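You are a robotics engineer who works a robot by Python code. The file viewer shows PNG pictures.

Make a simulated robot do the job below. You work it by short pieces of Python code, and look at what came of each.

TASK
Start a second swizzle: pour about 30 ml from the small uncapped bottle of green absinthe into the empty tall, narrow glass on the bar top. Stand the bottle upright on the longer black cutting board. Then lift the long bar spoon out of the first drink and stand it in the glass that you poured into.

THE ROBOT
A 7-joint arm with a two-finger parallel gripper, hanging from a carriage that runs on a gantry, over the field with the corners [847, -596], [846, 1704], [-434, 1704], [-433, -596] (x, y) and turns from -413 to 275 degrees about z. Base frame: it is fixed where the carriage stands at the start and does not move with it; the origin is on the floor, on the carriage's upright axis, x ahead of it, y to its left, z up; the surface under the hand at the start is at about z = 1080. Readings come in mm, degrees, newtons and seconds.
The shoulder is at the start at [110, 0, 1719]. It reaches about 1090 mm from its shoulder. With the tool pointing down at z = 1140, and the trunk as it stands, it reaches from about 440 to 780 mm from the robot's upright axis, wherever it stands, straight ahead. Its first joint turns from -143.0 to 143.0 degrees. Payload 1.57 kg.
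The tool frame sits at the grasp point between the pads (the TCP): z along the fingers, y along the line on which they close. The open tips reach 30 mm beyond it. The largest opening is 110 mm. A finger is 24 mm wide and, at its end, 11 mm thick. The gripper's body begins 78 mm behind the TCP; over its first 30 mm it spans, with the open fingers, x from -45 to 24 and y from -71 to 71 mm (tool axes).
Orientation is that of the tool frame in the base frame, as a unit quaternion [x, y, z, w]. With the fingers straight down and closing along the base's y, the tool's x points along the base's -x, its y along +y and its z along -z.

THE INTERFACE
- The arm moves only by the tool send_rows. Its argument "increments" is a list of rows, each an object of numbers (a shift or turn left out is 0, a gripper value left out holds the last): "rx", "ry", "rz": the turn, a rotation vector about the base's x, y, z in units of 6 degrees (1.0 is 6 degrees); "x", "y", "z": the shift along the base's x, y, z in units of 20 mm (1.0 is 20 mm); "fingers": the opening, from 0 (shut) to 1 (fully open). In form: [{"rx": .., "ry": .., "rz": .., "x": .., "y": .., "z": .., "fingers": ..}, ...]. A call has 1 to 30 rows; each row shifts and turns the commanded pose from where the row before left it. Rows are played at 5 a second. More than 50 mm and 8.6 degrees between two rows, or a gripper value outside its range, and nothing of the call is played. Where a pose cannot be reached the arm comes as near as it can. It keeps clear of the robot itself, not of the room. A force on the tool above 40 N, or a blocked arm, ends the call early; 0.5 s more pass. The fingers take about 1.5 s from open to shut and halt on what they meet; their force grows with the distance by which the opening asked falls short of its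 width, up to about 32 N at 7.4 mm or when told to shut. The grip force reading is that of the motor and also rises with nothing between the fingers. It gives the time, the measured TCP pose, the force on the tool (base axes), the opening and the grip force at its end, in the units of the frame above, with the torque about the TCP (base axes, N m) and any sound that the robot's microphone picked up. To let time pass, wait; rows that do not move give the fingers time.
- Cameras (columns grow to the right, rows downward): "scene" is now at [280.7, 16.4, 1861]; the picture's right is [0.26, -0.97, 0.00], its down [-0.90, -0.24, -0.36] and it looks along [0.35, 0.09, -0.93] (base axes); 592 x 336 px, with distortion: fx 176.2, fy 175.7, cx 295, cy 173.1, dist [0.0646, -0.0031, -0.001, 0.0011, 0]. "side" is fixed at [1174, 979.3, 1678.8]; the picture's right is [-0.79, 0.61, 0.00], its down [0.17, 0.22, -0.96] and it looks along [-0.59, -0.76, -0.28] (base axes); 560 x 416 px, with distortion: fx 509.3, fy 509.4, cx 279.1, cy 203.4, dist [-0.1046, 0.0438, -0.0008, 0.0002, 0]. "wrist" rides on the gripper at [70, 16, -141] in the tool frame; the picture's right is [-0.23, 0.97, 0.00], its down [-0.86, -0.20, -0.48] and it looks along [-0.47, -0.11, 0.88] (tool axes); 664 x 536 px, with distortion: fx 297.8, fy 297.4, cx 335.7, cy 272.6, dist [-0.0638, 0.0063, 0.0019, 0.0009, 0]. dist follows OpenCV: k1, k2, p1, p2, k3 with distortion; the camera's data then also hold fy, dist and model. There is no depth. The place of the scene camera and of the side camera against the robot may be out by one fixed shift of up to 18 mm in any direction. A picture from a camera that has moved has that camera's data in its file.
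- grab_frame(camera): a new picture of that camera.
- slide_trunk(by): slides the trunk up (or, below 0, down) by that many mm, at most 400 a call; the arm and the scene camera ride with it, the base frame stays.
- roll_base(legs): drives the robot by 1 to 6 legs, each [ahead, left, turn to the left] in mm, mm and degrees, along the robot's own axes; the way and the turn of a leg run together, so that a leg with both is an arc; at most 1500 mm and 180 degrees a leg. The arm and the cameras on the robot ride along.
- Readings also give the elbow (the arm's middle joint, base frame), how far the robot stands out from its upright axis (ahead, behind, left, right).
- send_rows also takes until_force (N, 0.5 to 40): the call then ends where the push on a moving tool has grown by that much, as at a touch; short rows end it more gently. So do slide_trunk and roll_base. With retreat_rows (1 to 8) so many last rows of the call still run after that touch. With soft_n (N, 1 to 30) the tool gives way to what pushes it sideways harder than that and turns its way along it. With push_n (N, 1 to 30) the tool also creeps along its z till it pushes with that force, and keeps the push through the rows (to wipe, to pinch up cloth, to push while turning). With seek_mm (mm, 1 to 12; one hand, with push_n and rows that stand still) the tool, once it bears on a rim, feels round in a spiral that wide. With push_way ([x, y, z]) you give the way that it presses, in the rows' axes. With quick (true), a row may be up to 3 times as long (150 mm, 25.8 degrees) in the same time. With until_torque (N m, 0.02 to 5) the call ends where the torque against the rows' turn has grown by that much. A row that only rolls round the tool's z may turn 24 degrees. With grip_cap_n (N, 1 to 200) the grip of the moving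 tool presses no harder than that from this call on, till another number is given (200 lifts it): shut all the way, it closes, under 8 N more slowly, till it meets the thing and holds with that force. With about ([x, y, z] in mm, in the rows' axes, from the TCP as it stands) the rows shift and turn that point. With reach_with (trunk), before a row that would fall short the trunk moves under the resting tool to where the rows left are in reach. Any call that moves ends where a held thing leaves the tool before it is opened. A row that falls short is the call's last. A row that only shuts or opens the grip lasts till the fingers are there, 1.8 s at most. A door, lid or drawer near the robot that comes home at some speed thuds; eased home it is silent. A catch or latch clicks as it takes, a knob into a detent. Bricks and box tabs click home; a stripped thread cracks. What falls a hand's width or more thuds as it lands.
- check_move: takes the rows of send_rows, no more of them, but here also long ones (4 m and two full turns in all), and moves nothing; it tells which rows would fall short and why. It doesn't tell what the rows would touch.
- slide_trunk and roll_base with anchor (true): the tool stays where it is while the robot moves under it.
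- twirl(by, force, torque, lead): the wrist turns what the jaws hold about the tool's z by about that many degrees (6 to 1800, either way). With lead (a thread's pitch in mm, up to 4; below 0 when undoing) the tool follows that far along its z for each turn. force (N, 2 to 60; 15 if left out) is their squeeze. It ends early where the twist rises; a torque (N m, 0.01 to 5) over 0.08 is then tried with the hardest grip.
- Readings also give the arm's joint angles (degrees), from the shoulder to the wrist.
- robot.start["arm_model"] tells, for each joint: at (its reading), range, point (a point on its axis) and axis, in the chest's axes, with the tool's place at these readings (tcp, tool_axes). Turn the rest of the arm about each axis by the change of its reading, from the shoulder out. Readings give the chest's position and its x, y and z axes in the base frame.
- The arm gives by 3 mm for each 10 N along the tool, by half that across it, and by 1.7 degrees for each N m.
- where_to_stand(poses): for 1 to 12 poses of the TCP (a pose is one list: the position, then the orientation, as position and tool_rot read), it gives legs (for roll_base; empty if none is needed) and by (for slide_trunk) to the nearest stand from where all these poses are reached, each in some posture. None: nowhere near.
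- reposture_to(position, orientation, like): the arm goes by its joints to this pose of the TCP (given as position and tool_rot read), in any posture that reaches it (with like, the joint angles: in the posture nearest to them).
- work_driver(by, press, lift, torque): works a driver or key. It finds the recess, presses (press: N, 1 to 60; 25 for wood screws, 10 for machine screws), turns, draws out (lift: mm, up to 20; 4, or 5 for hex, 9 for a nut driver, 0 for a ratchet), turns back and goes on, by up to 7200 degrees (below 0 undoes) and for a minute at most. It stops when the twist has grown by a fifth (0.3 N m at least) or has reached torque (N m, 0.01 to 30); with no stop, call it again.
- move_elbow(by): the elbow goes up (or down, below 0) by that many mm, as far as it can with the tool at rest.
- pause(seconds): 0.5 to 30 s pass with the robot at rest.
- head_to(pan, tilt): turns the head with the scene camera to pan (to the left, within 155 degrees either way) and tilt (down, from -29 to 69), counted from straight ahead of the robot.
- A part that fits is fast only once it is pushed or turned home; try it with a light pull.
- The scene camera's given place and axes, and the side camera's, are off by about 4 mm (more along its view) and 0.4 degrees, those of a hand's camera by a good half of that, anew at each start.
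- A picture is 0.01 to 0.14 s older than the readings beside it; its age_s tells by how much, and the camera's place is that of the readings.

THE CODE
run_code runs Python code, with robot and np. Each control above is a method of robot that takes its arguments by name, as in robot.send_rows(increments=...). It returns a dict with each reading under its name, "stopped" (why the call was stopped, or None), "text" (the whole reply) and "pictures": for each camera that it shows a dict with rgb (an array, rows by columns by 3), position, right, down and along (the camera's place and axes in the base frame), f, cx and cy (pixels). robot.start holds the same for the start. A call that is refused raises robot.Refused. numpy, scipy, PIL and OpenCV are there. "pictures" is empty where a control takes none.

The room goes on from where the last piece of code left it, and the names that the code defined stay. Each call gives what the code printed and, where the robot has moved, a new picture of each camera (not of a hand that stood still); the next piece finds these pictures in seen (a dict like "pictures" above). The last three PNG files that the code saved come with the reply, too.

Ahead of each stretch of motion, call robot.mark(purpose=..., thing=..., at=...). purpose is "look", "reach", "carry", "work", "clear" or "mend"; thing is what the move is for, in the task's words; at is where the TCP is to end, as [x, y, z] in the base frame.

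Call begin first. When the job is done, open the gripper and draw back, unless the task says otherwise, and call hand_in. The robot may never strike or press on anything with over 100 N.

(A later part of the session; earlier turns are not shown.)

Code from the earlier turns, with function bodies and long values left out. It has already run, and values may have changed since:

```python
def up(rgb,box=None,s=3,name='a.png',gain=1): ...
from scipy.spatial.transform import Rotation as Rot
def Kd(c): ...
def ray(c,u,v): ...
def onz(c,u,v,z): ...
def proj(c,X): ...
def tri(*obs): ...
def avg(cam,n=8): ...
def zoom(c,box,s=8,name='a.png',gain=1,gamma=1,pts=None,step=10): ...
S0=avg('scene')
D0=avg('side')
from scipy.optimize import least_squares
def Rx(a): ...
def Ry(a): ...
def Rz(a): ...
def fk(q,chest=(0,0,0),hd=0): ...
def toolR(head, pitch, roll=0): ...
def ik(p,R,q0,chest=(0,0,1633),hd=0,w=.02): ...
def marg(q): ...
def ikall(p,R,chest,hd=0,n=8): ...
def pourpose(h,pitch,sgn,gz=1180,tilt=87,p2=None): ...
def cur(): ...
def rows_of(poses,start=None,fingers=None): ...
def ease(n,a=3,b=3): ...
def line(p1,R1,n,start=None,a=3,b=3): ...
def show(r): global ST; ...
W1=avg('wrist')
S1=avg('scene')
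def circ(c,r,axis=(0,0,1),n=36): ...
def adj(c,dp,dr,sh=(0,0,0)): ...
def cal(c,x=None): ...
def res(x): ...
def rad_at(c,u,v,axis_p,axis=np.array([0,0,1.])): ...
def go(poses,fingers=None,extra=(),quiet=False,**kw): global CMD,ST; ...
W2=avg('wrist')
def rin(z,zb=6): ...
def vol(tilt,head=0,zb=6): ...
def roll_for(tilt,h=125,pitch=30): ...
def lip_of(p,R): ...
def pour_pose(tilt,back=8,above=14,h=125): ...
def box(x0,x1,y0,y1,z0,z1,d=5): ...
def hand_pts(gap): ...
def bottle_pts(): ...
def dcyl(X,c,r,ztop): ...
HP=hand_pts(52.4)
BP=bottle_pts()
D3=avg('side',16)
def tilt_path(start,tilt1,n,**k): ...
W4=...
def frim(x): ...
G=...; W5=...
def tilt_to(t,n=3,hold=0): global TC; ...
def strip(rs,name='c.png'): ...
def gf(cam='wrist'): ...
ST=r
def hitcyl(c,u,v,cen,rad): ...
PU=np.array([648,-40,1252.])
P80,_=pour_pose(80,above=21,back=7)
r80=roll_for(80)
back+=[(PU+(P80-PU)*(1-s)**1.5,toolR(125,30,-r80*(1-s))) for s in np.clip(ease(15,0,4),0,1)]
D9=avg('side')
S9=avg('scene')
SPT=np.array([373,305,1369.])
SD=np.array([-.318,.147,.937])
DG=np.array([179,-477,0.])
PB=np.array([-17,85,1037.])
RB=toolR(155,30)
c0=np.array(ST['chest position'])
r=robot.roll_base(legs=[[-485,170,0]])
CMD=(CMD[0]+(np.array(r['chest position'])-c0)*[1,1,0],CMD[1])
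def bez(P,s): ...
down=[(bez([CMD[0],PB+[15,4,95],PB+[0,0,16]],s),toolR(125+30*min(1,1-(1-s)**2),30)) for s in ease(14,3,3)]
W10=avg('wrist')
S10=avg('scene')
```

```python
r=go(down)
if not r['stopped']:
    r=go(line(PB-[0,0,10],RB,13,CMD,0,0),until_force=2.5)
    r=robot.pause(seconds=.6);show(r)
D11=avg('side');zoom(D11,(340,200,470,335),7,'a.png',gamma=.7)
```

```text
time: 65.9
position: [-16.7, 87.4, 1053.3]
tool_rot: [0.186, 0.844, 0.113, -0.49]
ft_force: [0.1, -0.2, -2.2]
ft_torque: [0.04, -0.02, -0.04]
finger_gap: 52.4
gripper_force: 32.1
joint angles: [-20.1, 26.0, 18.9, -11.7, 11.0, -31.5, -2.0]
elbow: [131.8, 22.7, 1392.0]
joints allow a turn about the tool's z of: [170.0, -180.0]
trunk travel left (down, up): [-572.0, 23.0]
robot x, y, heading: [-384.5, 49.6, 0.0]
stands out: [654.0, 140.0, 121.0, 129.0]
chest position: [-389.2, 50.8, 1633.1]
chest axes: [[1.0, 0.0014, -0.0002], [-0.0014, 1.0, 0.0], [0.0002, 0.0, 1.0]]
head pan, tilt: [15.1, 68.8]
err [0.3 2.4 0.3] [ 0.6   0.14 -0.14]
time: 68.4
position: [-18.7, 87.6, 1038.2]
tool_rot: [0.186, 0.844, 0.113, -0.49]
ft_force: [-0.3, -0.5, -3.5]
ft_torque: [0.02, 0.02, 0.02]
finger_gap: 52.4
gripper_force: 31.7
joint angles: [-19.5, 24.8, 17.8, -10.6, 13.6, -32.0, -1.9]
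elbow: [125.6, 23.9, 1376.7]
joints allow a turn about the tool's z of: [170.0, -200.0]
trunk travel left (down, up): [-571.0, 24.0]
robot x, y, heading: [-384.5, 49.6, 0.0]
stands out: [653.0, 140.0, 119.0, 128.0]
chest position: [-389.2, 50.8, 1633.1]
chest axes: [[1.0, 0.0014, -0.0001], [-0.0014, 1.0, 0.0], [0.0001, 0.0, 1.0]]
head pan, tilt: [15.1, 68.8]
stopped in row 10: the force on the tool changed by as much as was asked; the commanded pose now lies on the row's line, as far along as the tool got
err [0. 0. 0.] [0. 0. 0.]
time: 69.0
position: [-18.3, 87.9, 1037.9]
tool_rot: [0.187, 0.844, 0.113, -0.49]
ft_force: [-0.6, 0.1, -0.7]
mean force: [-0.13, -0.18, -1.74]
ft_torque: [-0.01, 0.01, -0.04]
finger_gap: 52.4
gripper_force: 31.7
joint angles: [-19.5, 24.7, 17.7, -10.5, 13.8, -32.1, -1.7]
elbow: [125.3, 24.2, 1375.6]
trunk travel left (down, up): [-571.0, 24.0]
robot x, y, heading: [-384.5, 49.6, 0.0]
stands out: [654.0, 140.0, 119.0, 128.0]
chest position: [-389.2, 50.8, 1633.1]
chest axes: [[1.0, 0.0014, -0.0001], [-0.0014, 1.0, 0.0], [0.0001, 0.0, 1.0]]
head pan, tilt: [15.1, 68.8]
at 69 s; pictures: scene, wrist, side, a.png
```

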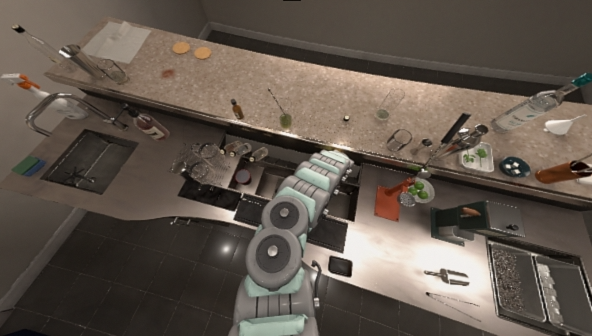

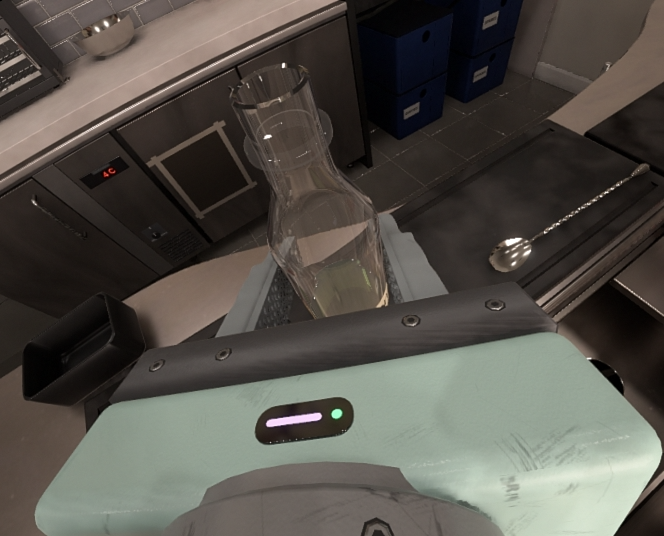

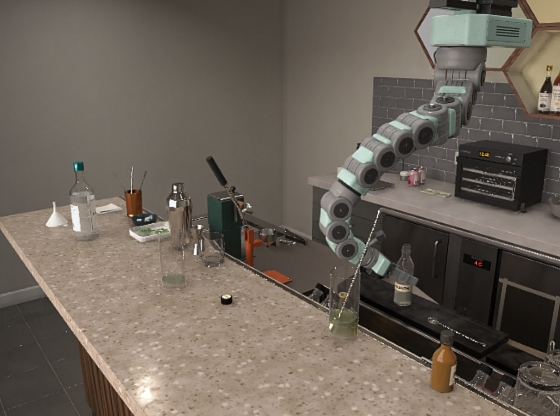

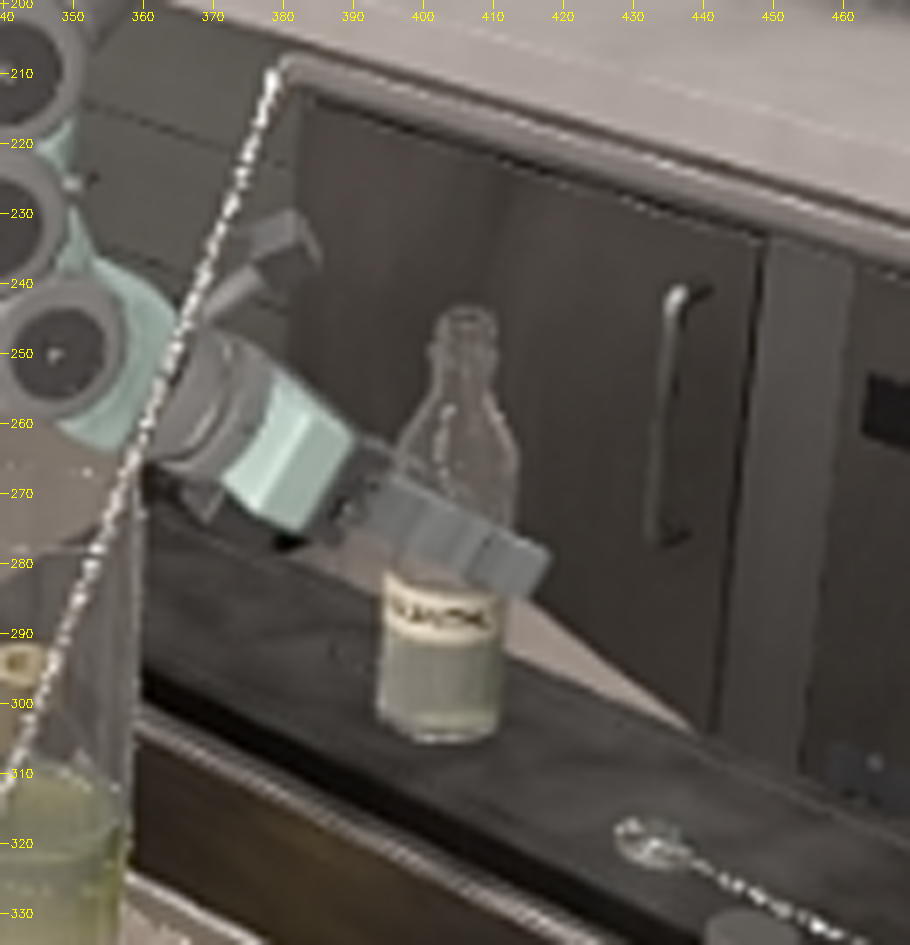

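```python
CMD=(np.array([-17,85,1038.2]),RB)
r=go([(CMD[0]-[0,0,1.2],RB)],extra=[{'x':0.}]*4)
```

```text
time: 70.0
position: [-17.7, 87.0, 1036.3]
tool_rot: [0.187, 0.843, 0.115, -0.49]
ft_force: [-0.7, 1.2, 3.3]
mean force: [-0.32, 1.43, 3.74]
ft_torque: [-0.01, 0.05, 0.03]
finger_gap: 52.4
gripper_force: 31.4
joint angles: [-19.4, 24.7, 17.7, -10.5, 13.9, -32.2, -1.8]
elbow: [126.0, 23.2, 1376.6]
joints allow a turn about the tool's z of: [170.0, -200.0]
trunk travel left (down, up): [-571.0, 24.0]
robot x, y, heading: [-384.5, 49.6, 0.0]
stands out: [654.0, 140.0, 119.0, 129.0]
chest position: [-389.0, 50.9, 1633.1]
chest axes: [[1.0, 0.0014, 0.0001], [-0.0014, 1.0, 0.0002], [-0.0001, -0.0002, 1.0]]
head pan, tilt: [15.1, 68.8]
err [-0.7  2.  -0.7] [ 0.75  0.17 -0.37]
at 70 s; pictures: scene, wrist, side
```

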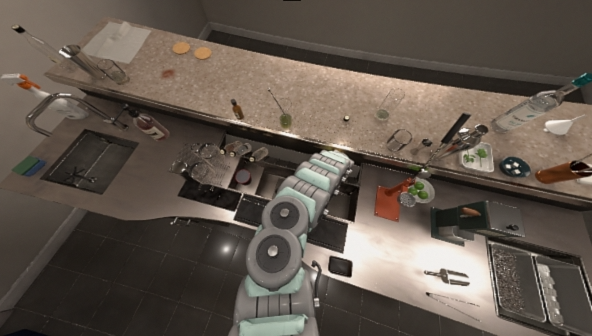

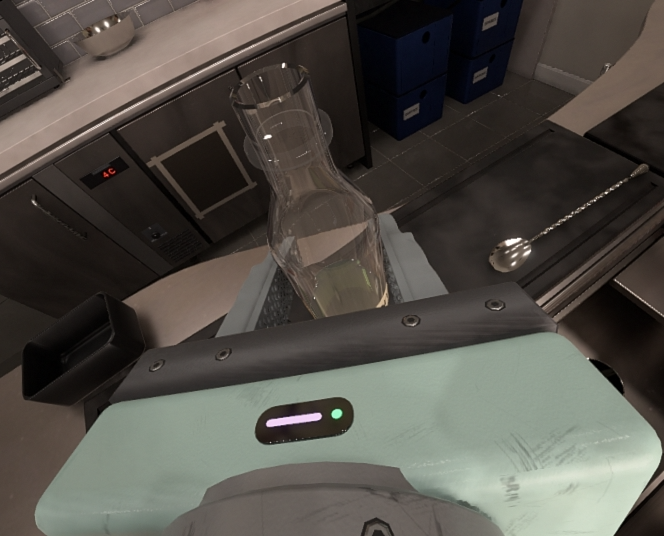

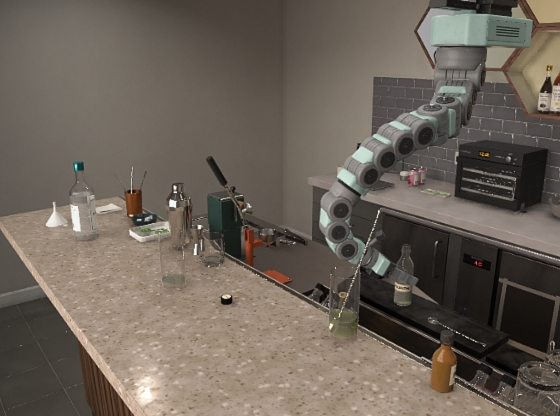

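```python
def fitline(obs,x0=(440,275,380,300),z=(1150,1350)):
    def f(x):
        a=np.array([x[0],x[1],z[0]]);b=np.array([x[2],x[3],z[1]]);d=(b-a)/np.linalg.norm(b-a);o=[]
        for c,pts in obs:
            for u,v in pts:
                oo,r=ray(c,u,v);n=np.cross(r,d);n/=np.linalg.norm(n);o.append((a-oo)@n)
        return o
    s=least_squares(f,x0);a=np.array([*s.x[:2],z[0]]);b=np.array([*s.x[2:],z[1]]);print('res',np.round(s.fun,1))
    return b,(b-a)/np.linalg.norm(b-a)
OBS=[(cal(D0),[(378.3,211),(339,316)]),(cal(S0),[(210.5,182.7),(243,184.5)]),(cal(W1),[(313,3),(360.5,128)]),(cal(W2),[(316,3),(367,140)]),(cal(W4),[(553,122),(400,168)]),(cal(W5),[(543,153.8),(392,177.7)])]
sb,SD=fitline(OBS)
def at_z(z): return sb+SD*(z-sb[2])/SD[2]
print(SD,np.degrees(np.arccos(SD[2])),np.degrees(np.arctan2(SD[1],SD[0])),at_z(1376),at_z(1235),at_z(1093))
SPT=at_z(1376)
HS=157;RS=toolR(HS,138);PS=SPT-58*SD
PPRE=PS-100*RS[:,2];print(PS,PPRE,RS.T@(SPT-PS))
PRET=CMD[0]-95*RB[:,2]+[0,0,22]
ret=line(PRET,RB,5,CMD,2,0)
n=22
sw=[(bez([PRET,PRET+[80,-35,75],PPRE+[-70,-50,10],PPRE],s),toolR(155+(HS-155)*s,30+108*s)) for s in ease(n,0,3)]
print(robot.check_move(increments=rows_of(ret+sw+[(PS,RS)],CMD))['text'])
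HPo=hand_pts(90);q=np.array(ST['joint angles']);ch=ST['chest position']
spl=np.array([at_z(z) for z in np.arange(1230,1380,5)])
from scipy.spatial import cKDTree
for p,R in ret+sw:
    q,e=ik(p,R,q,ch,w=.1);X=p+HPo@R.T;ap=fk(q,ch)[2][:-1]
    print(p.round(),q.round(),round(e,1),'bottle',round(dcyl(X,PB,26,1135)),'spoon',round(cKDTree(spl).query(X)[0].min()),round(cKDTree(spl).query(ap)[0].min()),'lever',round(np.linalg.norm(ap-[406,-344,1387],axis=1).min()),'minz',X[:,2].min().round())
```

```text
res [-0.6 -0.3 -1.4 -1.9  0.9  0.1 -0.2 -0.9 -0.4  0.5  1.6  1.4]
[-0.31  0.12  0.94] 19.102532268327536 158.98821114296098 [ 369.65  303.19 1376.  ] [ 415.24  285.68 1235.  ] [ 461.14  268.04 1093.  ]
[ 387.37  296.38 1321.19] [ 318.96  325.42 1388.11] [-28.04  -0.66 -50.77]
would fall short: row 10, 11, 12, 13, 14, 15, 16, 17, 18, 19, 20, 21, 22, 23, 24, 25, 26, 27, 28 (row 10: joint 2, 3 at its end (1 is at the shoulder); short by 11.0 mm and 2.0 degrees; another posture of the arm reaches the last pose; with reach_with the robot looks for a place from which the rows are in reach)
[ -11.   82. 1043.] [-19.  25.  18. -10.  13. -32.  -1.] 0.0 bottle 19 spoon 344 365 lever 407 minz 1017.0
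[   2.   76. 1054.] [-18.  25.  17. -10.  12. -33.  -0.] 0.0 bottle 19 spoon 338 364 lever 394 minz 1029.0
[  20.   68. 1072.] [-15.  26.  16. -10.  10. -34.   1.] 0.1 bottle 20 spoon 331 364 lever 375 minz 1046.0
[  39.   59. 1089.] [-12.  27.  15.  -9.  10. -35.   2.] 0.1 bottle 28 spoon 326 365 lever 358 minz 1064.0
[  58.   50. 1106.] [ -8.  27.  13.  -8.   9. -37.   4.] 0.1 bottle 41 spoon 319 365 lever 340 minz 1081.0
[  69.   47. 1118.] [-13.  29.  17. -10.   4. -34.   2.] 0.2 bottle 50 spoon 309 362 lever 340 minz 1091.0
[  82.   48. 1132.] [-18.  32.  21. -12.  -1. -32.   3.] 0.2 bottle 57 spoon 298 354 lever 343 minz 1104.0
[  94.   52. 1147.] [-24.  34.  26. -13.  -9. -30.   5.] 0.2 bottle 64 spoon 285 344 lever 353 minz 1117.0
[ 107.   60. 1164.] [-29.  37.  31. -14. -18. -28.   8.] 0.3 bottle 72 spoon 270 331 lever 369 minz 1133.0
[ 121.   70. 1181.] [-40.  37.  36. -11. -20. -30.   7.] 12.0 bottle 84 spoon 252 311 lever 387 minz 1150.0
[ 134.   83. 1200.] [-44.  37.  36. -10. -19. -31.   8.] 28.5 bottle 98 spoon 233 287 lever 404 minz 1167.0
[ 148.   98. 1218.] [-48.  37.  36.  -8. -19. -31.  10.] 43.0 bottle 115 spoon 213 261 lever 424 minz 1186.0
[ 161.  114. 1237.] [-52.  37.  36.  -7. -19. -32.  12.] 55.1 bottle 134 spoon 191 231 lever 451 minz 1205.0
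[ 175.  132. 1256.] [-57.  37.  36.  -5. -20. -33.  15.] 64.4 bottle 156 spoon 170 203 lever 483 minz 1224.0
[ 189.  151. 1275.] [-62.  37.  36.  -4. -21. -33.  17.] 70.8 bottle 180 spoon 152 179 lever 517 minz 1243.0
[ 202.  171. 1293.] [-67.  37.  36.  -2. -22. -33.  20.] 74.4 bottle 205 spoon 134 164 lever 550 minz 1262.0
[ 216.  191. 1310.] [-71.  37.  36.  -1. -25. -33.  23.] 75.4 bottle 231 spoon 117 159 lever 585 minz 1279.0
[ 229.  211. 1326.] [-75.  29.  36.   7.  -4. -39.  26.] 71.2 bottle 257 spoon 107 165 lever 620 minz 1295.0
[ 242.  231. 1341.] [-78.  27.  36.   9.  -3. -39.  30.] 66.2 bottle 282 spoon 99 174 lever 652 minz 1309.0
[ 255.  250. 1354.] [-80.  26.  36.  10.  -1. -39.  34.] 59.5 bottle 307 spoon 82 185 lever 680 minz 1322.0
[ 268.  267. 1366.] [-81.  24.  36.  12.   2. -39.  38.] 51.2 bottle 331 spoon 65 196 lever 704 minz 1334.0
[ 280.  284. 1375.] [-81.  21.  36.  14.   5. -39.  43.] 41.3 bottle 353 spoon 54 205 lever 723 minz 1343.0
[ 292.  299. 1382.] [-80.  19.  36.  16.   8. -39.  48.] 29.7 bottle 373 spoon 46 213 lever 737 minz 1351.0
[ 303.  311. 1387.] [-79.  17.  36.  18.  10. -39.  53.] 16.2 bottle 390 spoon 45 220 lever 725 minz 1356.0
[ 311.  319. 1388.] [-77.  16.  36.  20.  11. -39.  56.] 5.2 bottle 401 spoon 48 224 lever 716 minz 1358.0
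[ 316.  323. 1388.] [-76.  15.  35.  21.   8. -39.  57.] 0.1 bottle 403 spoon 51 226 lever 713 minz 1359.0
[ 319.  325. 1388.] [-75.  15.  33.  21.   5. -39.  56.] 0.1 bottle 404 spoon 51 225 lever 715 minz 1359.0
at 70 s; pictures: scene, wrist, side
```

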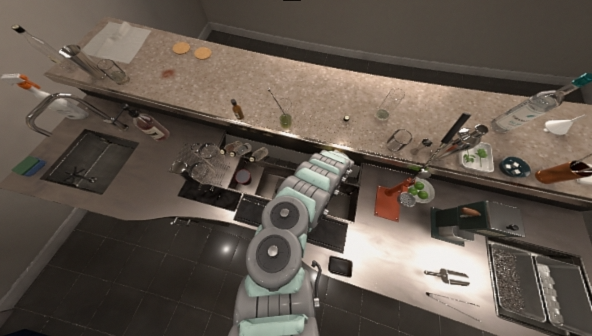

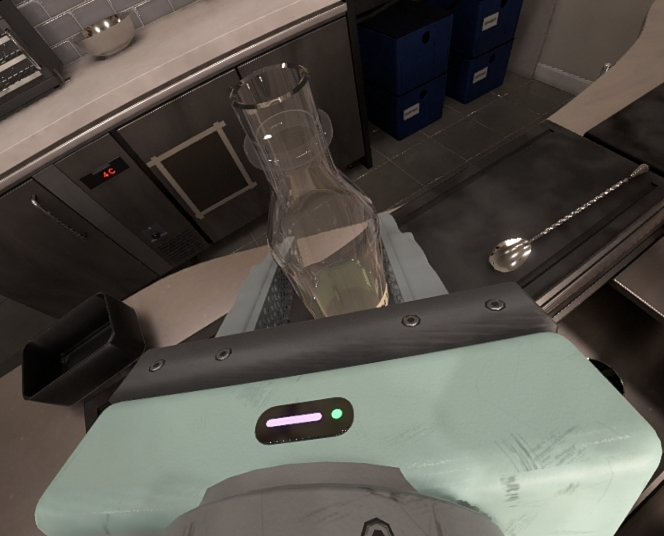

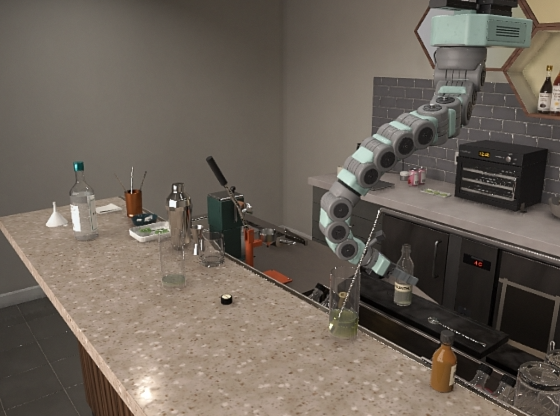

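```python
RS=Rot.from_rotvec(SD*np.radians(20)).as_matrix()@toolR(159,109+24);PS=SPT-58*SD
PPRE=PS-85*RS[:,2];print(PS,PPRE,RS.T@(SPT-PS),RS[:,2])
q=np.array(ST['joint angles'])
for p,R in ret: q,e=ik(p,R,q,ch,w=.1)
qr=q.copy();qp,e=ik(PPRE,RS,np.array([-65,16,25,20,0,-36,40.]),ch,w=.01);print(qr,qp,e)
def jpose(s):
    p,R,_=fk(qr+(qp-qr)*s,ch);return p,R
sw=[jpose(s) for s in ease(20,0,3)];sw[-1]=(PPRE,RS)
print(robot.check_move(increments=rows_of(ret+sw+[(PS,RS),(PS+[-25,10,165],RS),(PS+DG/2+[-25,10,165],RS),(PS+DG+[-25,10,165],RS),(PS+DG,RS)],CMD))['text'])
G1=np.array([439.6,276.3,1235.])
for p,R in sw:
    q,e=ik(p,R,q,ch,w=.1);X=p+HPo@R.T;ap=fk(q,ch)[2][:-1]
    print(p.round(),q.round(),round(e,1),'bottle',round(dcyl(X,PB,26,1135)),'drink',round(dcyl(X,G1,33,1237)),'spoon',round(cKDTree(spl).query(X)[0].min()),'minz',X[:,2].min().round())
```

```text
[ 387.37  296.38 1321.19] [ 330.86  305.46 1384.04] [-23.5    0.   -53.03] [ 0.66 -0.11 -0.74]
[ -8.08  26.88  12.82  -7.93   9.27 -36.6    3.53] [-58.44  14.48  32.93  24.78  26.45 -39.    39.86] 0.0886784401497873
every row is in reach
[  84.   47. 1096.] [ -7.  27.  12.  -7.  10. -36.   6.] 0.1 bottle 58 drink 270 spoon 304 minz 1068.0
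[ 111.   43. 1089.] [ -6.  27.  11.  -6.   9. -35.   9.] 0.1 bottle 80 drink 254 spoon 289 minz 1058.0
[ 138.   40. 1086.] [ -6.  27.  10.  -6.   9. -34.  11.] 0.0 bottle 105 drink 240 spoon 275 minz 1052.0
[ 165.   37. 1086.] [ -8.  28.  10.  -6.   7. -33.  13.] 0.0 bottle 130 drink 227 spoon 260 minz 1050.0
[ 192.   35. 1089.] [-10.  28.  11.  -6.   6. -31.  15.] 0.1 bottle 157 drink 213 spoon 245 minz 1052.0
[ 219.   34. 1097.] [-13.  29.  12.  -6.   3. -30.  16.] 0.1 bottle 182 drink 199 spoon 229 minz 1059.0
[ 244.   36. 1108.] [-17.  30.  14.  -7.   0. -28.  17.] 0.1 bottle 206 drink 184 spoon 213 minz 1069.0
[ 269.   40. 1122.] [-22.  31.  17.  -7.  -3. -27.  17.] 0.1 bottle 230 drink 168 spoon 197 minz 1084.0
[ 292.   48. 1140.] [-28.  32.  20.  -8.  -7. -26.  18.] 0.1 bottle 253 drink 151 spoon 179 minz 1102.0
[ 313.   59. 1161.] [-35.  33.  24.  -7. -12. -24.  18.] 0.1 bottle 273 drink 134 spoon 160 minz 1124.0
[ 331.   74. 1184.] [-44.  34.  28.  -7. -17. -23.  19.] 0.2 bottle 293 drink 115 spoon 139 minz 1148.0
[ 347.   93. 1210.] [-53.  35.  32.  -6. -21. -23.  18.] 0.2 bottle 311 drink 101 spoon 117 minz 1173.0
[ 358.  116. 1237.] [-62.  35.  36.  -4. -23. -22.  17.] 0.2 bottle 324 drink 85 spoon 94 minz 1199.0
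[ 366.  143. 1265.] [-65.  37.  36.  -5. -32. -21.  21.] 10.1 bottle 337 drink 58 spoon 69 minz 1227.0
[ 368.  174. 1293.] [-70.  37.  36.  -4. -34. -21.  22.] 22.9 bottle 350 drink 40 spoon 43 minz 1255.0
[ 365.  208. 1321.] [-75.  37.  36.  -3. -37. -21.  23.] 36.0 bottle 362 drink 54 spoon 21 minz 1283.0
[ 356.  246. 1348.] [-61.  15.  36.  20.  30. -37.  37.] 1.4 bottle 373 drink 84 spoon 2 minz 1310.0
[ 345.  275. 1366.] [-59.  15.  35.  23.  29. -38.  39.] 0.1 bottle 382 drink 110 spoon 16 minz 1329.0
[ 336.  295. 1378.] [-59.  15.  33.  24.  27. -39.  40.] 0.1 bottle 387 drink 130 spoon 36 minz 1341.0
[ 331.  305. 1384.] [-58.  14.  33.  25.  26. -39.  40.] 0.1 bottle 389 drink 140 spoon 46 minz 1347.0
at 70 s; pictures: scene, wrist, side
```

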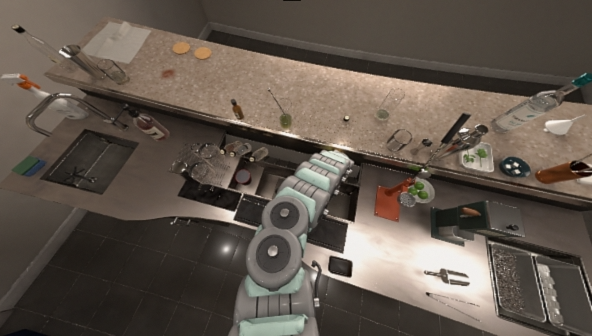

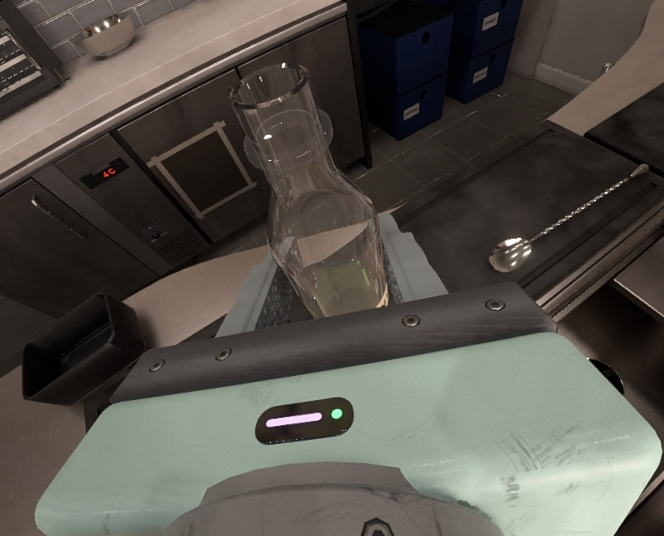

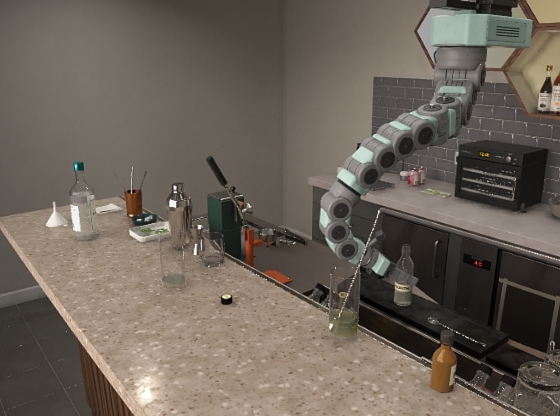

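```python
PPRE=PS-90*RS[:,2]+[8,0,8]
rv=Rot.from_matrix(RS@RB.T).as_rotvec();HPs=hand_pts(50);tree=cKDTree(spl)
cands={}
for c1 in ([160,-65,110],[220,-85,130]):
  for c2 in ([350,120,1420],[390,100,1430],[370,160,1440]):
    sw=[(bez([PRET,PRET+c1,c2,PPRE],s),Rot.from_rotvec(rv*s).as_matrix()@RB) for s in ease(21,0,3)]
    t=robot.check_move(increments=rows_of(ret+sw+[(PS,RS)],CMD))['text']
    cands[(tuple(c1),tuple(c2))]=sw
    print(c1,c2,t[:110],'spoon',[round(tree.query(p+HPs@R.T)[0].min()) for p,R in sw[-8:]],'step',round(max(np.linalg.norm(a[0]-b[0]) for a,b in zip(sw,sw[1:]))))
```

```text
[160, -65, 110] [350, 120, 1420] would fall short: row 13, 14, 15, 16, 17, 18, 19, 20, 21, 22, 23, 24, 25, 26, 27 (row 13: joint 2, 3 at its en spoon [105, 80, 55, 29, 5, 7, 19, 26] step 31
[160, -65, 110] [390, 100, 1430] would fall short: row 15, 16, 17, 18, 19, 20, 21, 22, 23, 24, 25, 26, 27 (row 15: joint 2, 3 at its end (1 is  spoon [108, 84, 59, 33, 5, 5, 18, 26] step 32
[160, -65, 110] [370, 160, 1440] would fall short: row 14, 15, 16, 17, 18, 19, 20, 21, 22, 23, 24, 25, 26, 27 (row 14: joint 2, 3 at its end (1 spoon [86, 62, 39, 16, 6, 10, 20, 26] step 32
[220, -85, 130] [350, 120, 1420] would fall short: row 16, 17, 18, 19, 20, 21, 22, 23, 24, 25, 26, 27 (row 16: joint 2, 3 at its end (1 is at t spoon [105, 80, 55, 29, 4, 7, 19, 26] step 38
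[220, -85, 130] [390, 100, 1430] would fall short: row 17, 18, 19, 20, 21, 22, 23, 24, 25, 26, 27 (row 17: joint 3, 6 at its end (1 is at the s spoon [110, 86, 61, 34, 5, 5, 18, 26] step 39
[220, -85, 130] [370, 160, 1440] would fall short: row 17, 18, 19, 20, 21, 22, 23, 24, 25, 26, 27 (row 17: joint 3, 6 at its end (1 is at the s spoon [86, 63, 40, 17, 6, 10, 20, 26] step 38
at 70 s; pictures: scene, wrist, side
```

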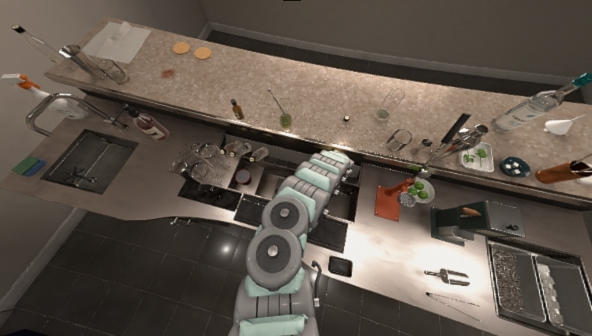

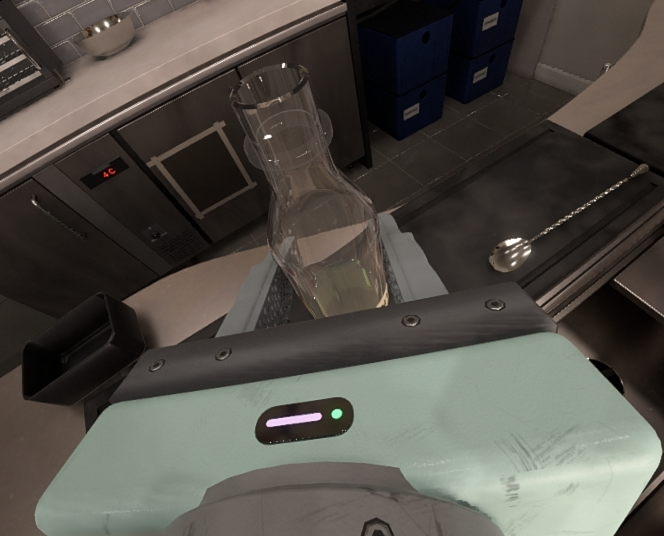

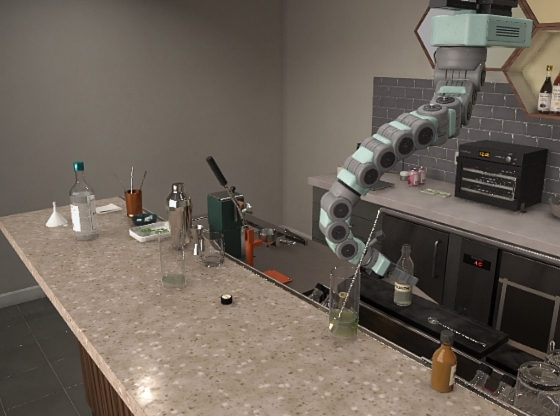

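```python
cands={}
def reachtxt(poses,start):
    return robot.check_move(increments=rows_of(poses,start))['text']
for psi in (-15,0,15):
  for seed in ([-55,22,20,15,-15,-36,45.],[-25,22,-10,15,-45,-36,45.]):
    RS=Rot.from_rotvec(SD*np.radians(psi)).as_matrix()@toolR(159,109+21);PPRE=np.array([372,303,1448.])
    qp,e=ik(PPRE,RS,np.array(seed),ch,w=.01)
    qm=(qr+qp)/2+[10,5,-6,-1,0,-1,0]
    sw=[fk(bez([qr,qm,qp],s),ch)[:2] for s in ease(20,0,3)];sw[-1]=(PPRE,RS)
    t=reachtxt(ret+sw+[(PS,RS),(PS+[-25,10,165],RS),(PS+DG/2+[-25,10,165],RS),(PS+DG+[-25,10,165],RS),(PS+DG,RS)],CMD)
    cands[(psi,seed[0])]=(sw,RS)
    print(psi,qp.round(),round(e,1),t[:150],'\n  spoon',[round(tree.query(p+HPs@R.T)[0].min()) for p,R in sw[-8:]],'drink',round(min(dcyl(p+HPs@R.T,G1,33,1237) for p,R in sw)),'step',round(max(np.linalg.norm(a[0]-b[0]) for a,b in zip(sw,sw[1:]))),[p.round().tolist() for p,R in sw[::3]])
```

```text
-15 [-76.  27.  29.  11. -21. -34.  49.] 0.0 would fall short: row 30 (row 30: the arm can't take that pose from this posture; short by 52.0 mm and 0.0 degrees; no clear posture reaches the last  
  spoon [5, 7, 17, 18, 23, 34, 43, 47] drink 47 step 34 [[89.0, 51.0, 1113.0], [181.0, 67.0, 1142.0], [261.0, 101.0, 1184.0], [323.0, 147.0, 1237.0], [363.0, 200.0, 1300.0], [379.0, 255.0, 1374.0], [374.0, 298.0, 1440.0]]
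-15 [-11.  24. -22.  16. -60. -38.  52.] 0.0 would fall short: row 30 (row 30: the arm can't take that pose from this posture; short by 52.0 mm and 0.0 degrees; no clear posture reaches the last  
  spoon [15, 27, 38, 41, 43, 46, 47, 47] drink 71 step 40 [[87.0, 40.0, 1112.0], [188.0, 27.0, 1143.0], [287.0, 51.0, 1197.0], [362.0, 110.0, 1267.0], [398.0, 187.0, 1341.0], [396.0, 260.0, 1408.0], [375.0, 300.0, 1445.0]]
0 [-71.  23.  30.  16.  -7. -37.  36.] 0.0 would fall short: row 30 (row 30: the arm can't take that pose from this posture; short by 20.0 mm and 0.0 degrees; no clear posture reaches the last  
  spoon [23, 6, 27, 18, 22, 29, 42, 50] drink 47 step 37 [[91.0, 51.0, 1111.0], [185.0, 66.0, 1137.0], [265.0, 96.0, 1177.0], [328.0, 137.0, 1228.0], [368.0, 186.0, 1291.0], [384.0, 244.0, 1369.0], [374.0, 297.0, 1439.0]]
0 [-10.  23. -24.  18. -62. -37.  33.] 0.0 would fall short: row 30 (row 30: the arm can't take that pose from this posture; short by 21.0 mm and 0.0 degrees; no clear posture reaches the last  
  spoon [1, 27, 29, 35, 39, 44, 48, 50] drink 58 step 42 [[88.0, 39.0, 1110.0], [195.0, 26.0, 1137.0], [299.0, 56.0, 1190.0], [374.0, 122.0, 1262.0], [407.0, 203.0, 1340.0], [399.0, 271.0, 1409.0], [375.0, 301.0, 1445.0]]
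15 [-64.  21.  29.  19.   5. -38.  25.] 0.0 would fall short: row 30 (row 30: the arm can't take that pose from this posture; short by 21.0 mm and 0.0 degrees; no clear posture reaches the last  
  spoon [43, 27, 35, 26, 21, 27, 39, 48] drink 52 step 38 [[93.0, 51.0, 1111.0], [192.0, 63.0, 1136.0], [276.0, 89.0, 1178.0], [339.0, 126.0, 1232.0], [379.0, 174.0, 1297.0], [390.0, 236.0, 1374.0], [375.0, 296.0, 1440.0]]
15 [ -9.  21. -25.  19. -61. -37.  14.] 0.0 would fall short: row 30 (row 30: the arm can't take that pose from this posture; short by 22.0 mm and 0.0 degrees; no clear posture reaches the last  
  spoon [4, 18, 22, 30, 36, 41, 45, 48] drink 44 step 43 [[90.0, 38.0, 1109.0], [200.0, 28.0, 1133.0], [307.0, 63.0, 1186.0], [382.0, 135.0, 1259.0], [411.0, 218.0, 1340.0], [400.0, 281.0, 1411.0], [375.0, 302.0, 1446.0]]
at 70 s; pictures: scene, wrist, side
```

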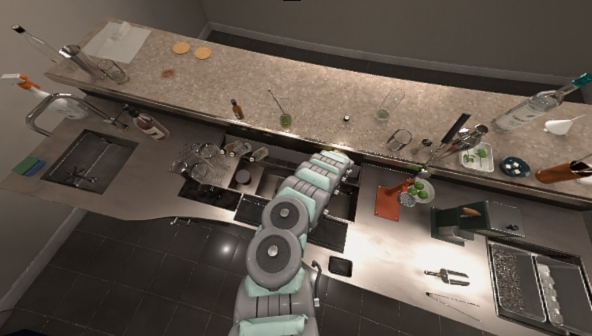

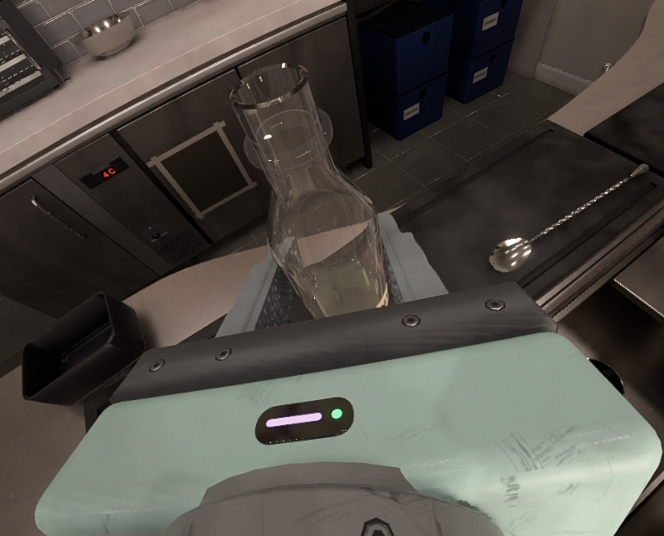

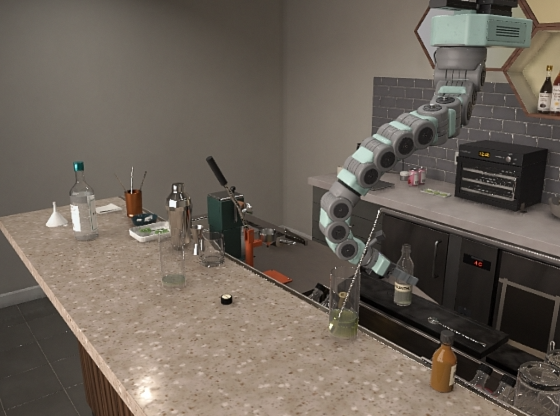

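```python
SH=np.array(ch)+[110,0,0]
def azim(p): return np.degrees(np.arctan2(p[1]-SH[1],p[0]-SH[0]))
def arc(qr,qp,PPRE,RS,n=22):
    qm=(qr+qp)/2+[0,5,-6,-1,0,-1,0];a0,a1=azim(PRET),azim(PPRE);L=[]
    for s in np.linspace(0,1,401):
        p,R,_=fk(bez([qr,qm,qp],1-(1-s)**2),ch);M=Rz(a0+(a1-a0)*s**2.6-azim(p));L.append((SH+M@(p-SH),M@R))
    d=np.r_[0,np.cumsum([np.hypot(np.linalg.norm(a[0]-b[0]),250*Rot.from_matrix(a[1]@b[1].T).magnitude()) for a,b in zip(L,L[1:])])]
    out=[L[min(400,np.searchsorted(d/d[-1],s))] for s in ease(n,0,3)];out[-1]=(PPRE,RS);return out
cands={}
for psi,cr in ((10,25),(15,27),(5,28)):
  for seed in ([-55,22,20,15,-15,-36,45.],[-25,22,-10,15,-45,-36,45.]):
    RS=Rot.from_rotvec(SD*np.radians(psi)).as_matrix()@toolR(159,109+cr);PPRE=np.array([376,302,1448.])
    qp,e=ik(PPRE,RS,np.array(seed),ch,w=.01);sw=arc(qr,qp,PPRE,RS,20)
    t=reachtxt(ret+sw+[(PS,RS),(PS+[-25,10,165],RS),(PS+DG/2+[-25,10,165],RS),(PS+DG+[-25,10,165],RS),(PS+DG+[5,0,-5],RS)],CMD)
    cands[(psi,cr,seed[0])]=(sw,RS,qp)
    print(psi,cr,qp.round(),round(e,1),t[:150],'\n  spoon',[round(tree.query(p+HPs@R.T)[0].min()) for p,R in sw[-10:]],'drink',round(min(dcyl(p+HPs@R.T,G1,33,1237) for p,R in sw)),'step',round(max(np.linalg.norm(a[0]-b[0]) for a,b in zip(sw,sw[1:]))),[p.round().tolist() for p,R in sw[::3]])
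```

```text
10 25 [-64.  20.  28.  20.   1. -38.  31.] 0.0 every row is in reach 
  spoon [127, 115, 103, 92, 87, 85, 65, 54, 50, 51] drink 124 step 43 [[96.0, 50.0, 1110.0], [207.0, 51.0, 1137.0], [305.0, 56.0, 1189.0], [378.0, 72.0, 1264.0], [414.0, 114.0, 1354.0], [407.0, 201.0, 1428.0], [380.0, 293.0, 1448.0]]
10 25 [-12.  21. -24.  20. -64. -35.  19.] 0.0 every row is in reach 
  spoon [108, 105, 104, 104, 98, 96, 73, 56, 50, 51] drink 95 step 50 [[90.0, 50.0, 1107.0], [198.0, 51.0, 1127.0], [307.0, 53.0, 1177.0], [398.0, 63.0, 1258.0], [445.0, 94.0, 1363.0], [420.0, 187.0, 1439.0], [380.0, 291.0, 1448.0]]
15 27 [-60.  19.  28.  22.   5. -38.  29.] 0.0 every row is in reach 
  spoon [130, 118, 104, 92, 86, 85, 63, 53, 49, 51] drink 124 step 44 [[97.0, 50.0, 1109.0], [210.0, 51.0, 1134.0], [309.0, 55.0, 1186.0], [383.0, 71.0, 1263.0], [418.0, 113.0, 1355.0], [409.0, 200.0, 1429.0], [380.0, 293.0, 1448.0]]
15 27 [-13.  20. -24.  21. -65. -34.  11.] 0.0 every row is in reach 
  spoon [112, 108, 106, 105, 97, 93, 72, 55, 50, 51] drink 93 step 50 [[88.0, 50.0, 1106.0], [199.0, 50.0, 1122.0], [312.0, 53.0, 1171.0], [405.0, 63.0, 1254.0], [452.0, 93.0, 1362.0], [422.0, 186.0, 1439.0], [380.0, 291.0, 1448.0]]
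5 28 [-65.  20.  27.  20.  -4. -37.  36.] 0.0 every row is in reach 
  spoon [120, 109, 98, 88, 83, 86, 68, 57, 53, 53] drink 124 step 43 [[98.0, 50.0, 1109.0], [208.0, 51.0, 1135.0], [305.0, 56.0, 1185.0], [378.0, 72.0, 1260.0], [414.0, 114.0, 1350.0], [407.0, 202.0, 1428.0], [380.0, 293.0, 1448.0]]
5 28 [-15.  20. -23.  20. -68. -35.  24.] 0.0 every row is in reach 
  spoon [105, 102, 100, 102, 97, 94, 78, 61, 53, 53] drink 90 step 51 [[90.0, 50.0, 1106.0], [198.0, 51.0, 1124.0], [310.0, 53.0, 1174.0], [402.0, 63.0, 1256.0], [449.0, 93.0, 1360.0], [422.0, 185.0, 1438.0], [380.0, 291.0, 1448.0]]
at 70 s; pictures: scene, wrist, side
```

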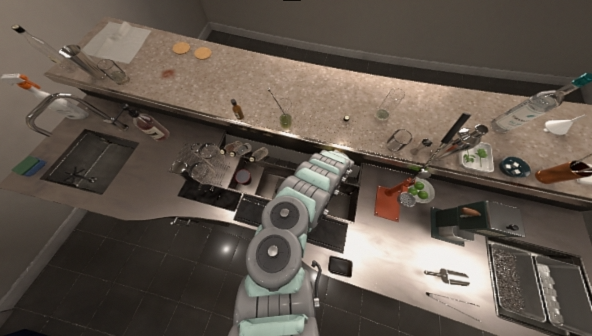

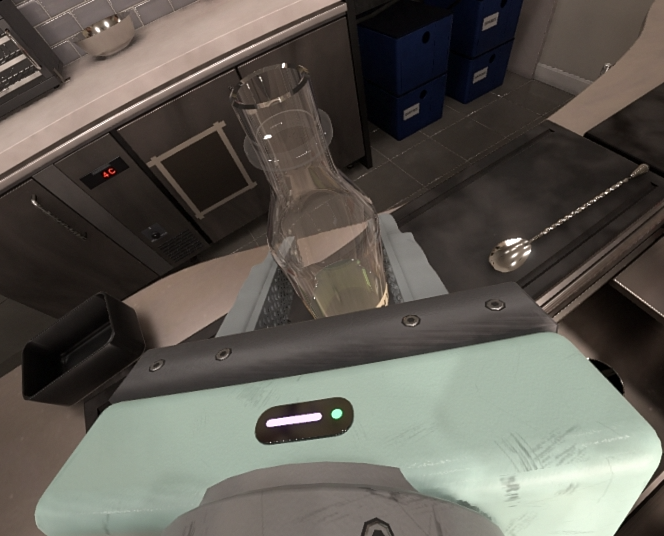

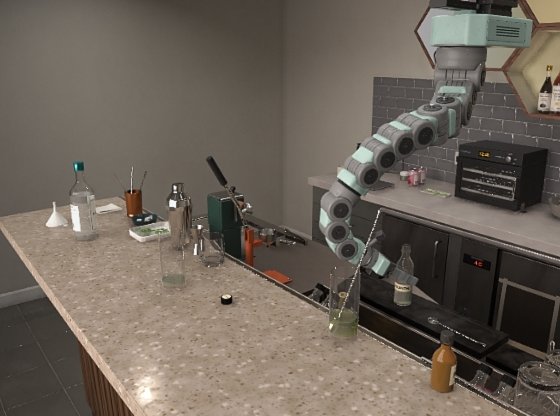

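```python
_,RS,qp=cands[(15,27,-55)]
sw=arc(qr,qp,PPRE,RS,24)
ck=reachtxt(ret+sw+[(PS,RS)],CMD);print(ck)
robot.mark(purpose="clear",thing="absinthe bottle on the longer black cutting board",at=PRET.tolist())
r=go([CMD]+ret,fingers=.85)
W12=gf()['pictures']['wrist'];up(W12['rgb'],s=1.3,name='rel.png')
if ck.startswith('every') and not r['stopped'] and r['finger_gap']>85:
    robot.mark(purpose="reach",thing="long bar spoon in the first drink",at=PS.tolist())
    r=go(sw,fingers=[.85]*4+list(np.linspace(.8,.4,8))+[.4]*12)
W13=avg('wrist');D13=avg('side');S13=avg('scene')
zoom(W13,(200,0,480,300),4,'a.png',step=20,pts=proj(cal(W13),[at_z(z) for z in np.arange(1096,1377,20)]))
```

```text
every row is in reach
time: 73.2
position: [58.1, 52.6, 1105.8]
tool_rot: [0.186, 0.845, 0.111, -0.49]
ft_force: [0.5, -0.2, 0.0]
ft_torque: [0.01, -0.01, -0.01]
finger_gap: 93.8
gripper_force: 0.0
joint angles: [0.8, 27.5, 7.2, -9.0, 10.3, -35.5, 6.0]
elbow: [162.1, -28.2, 1429.4]
joints allow a turn about the tool's z of: [170.0, -190.0]
trunk travel left (down, up): [-571.0, 24.0]
robot x, y, heading: [-384.5, 49.6, 0.0]
stands out: [720.0, 140.0, 110.0, 165.0]
chest position: [-389.1, 50.8, 1632.8]
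chest axes: [[1.0, 0.0015, 0.0], [-0.0015, 1.0, 0.0], [0.0, 0.0, 1.0]]
head pan, tilt: [15.1, 68.8]
err [ 0.54  2.37 -0.7 ] [ 0.4   0.13 -0.  ]
time: 79.1
position: [376.8, 303.6, 1448.0]
tool_rot: [0.037, 0.922, -0.062, 0.381]
ft_force: [-0.5, -0.2, -0.4]
ft_torque: [-0.04, 0.0, 0.0]
finger_gap: 43.7
gripper_force: 0.0
joint angles: [-63.7, 19.0, 30.4, 20.6, 8.1, -37.2, 29.0]
elbow: [49.7, 238.5, 1503.0]
joints allow a turn about the tool's z of: [150.0, -200.0]
trunk travel left (down, up): [-571.0, 24.0]
robot x, y, heading: [-384.5, 49.6, 0.0]
stands out: [799.0, 140.0, 346.0, 102.0]
chest position: [-389.1, 50.8, 1633.2]
chest axes: [[1.0, 0.0013, 0.0], [-0.0013, 1.0, 0.0], [0.0, 0.0, 1.0]]
head pan, tilt: [15.1, 68.8]
err [0.8 1.6 0. ] [-0.06  0.21  0.12]
at 79 s; pictures: scene, wrist, side, rel.png, a.png
```

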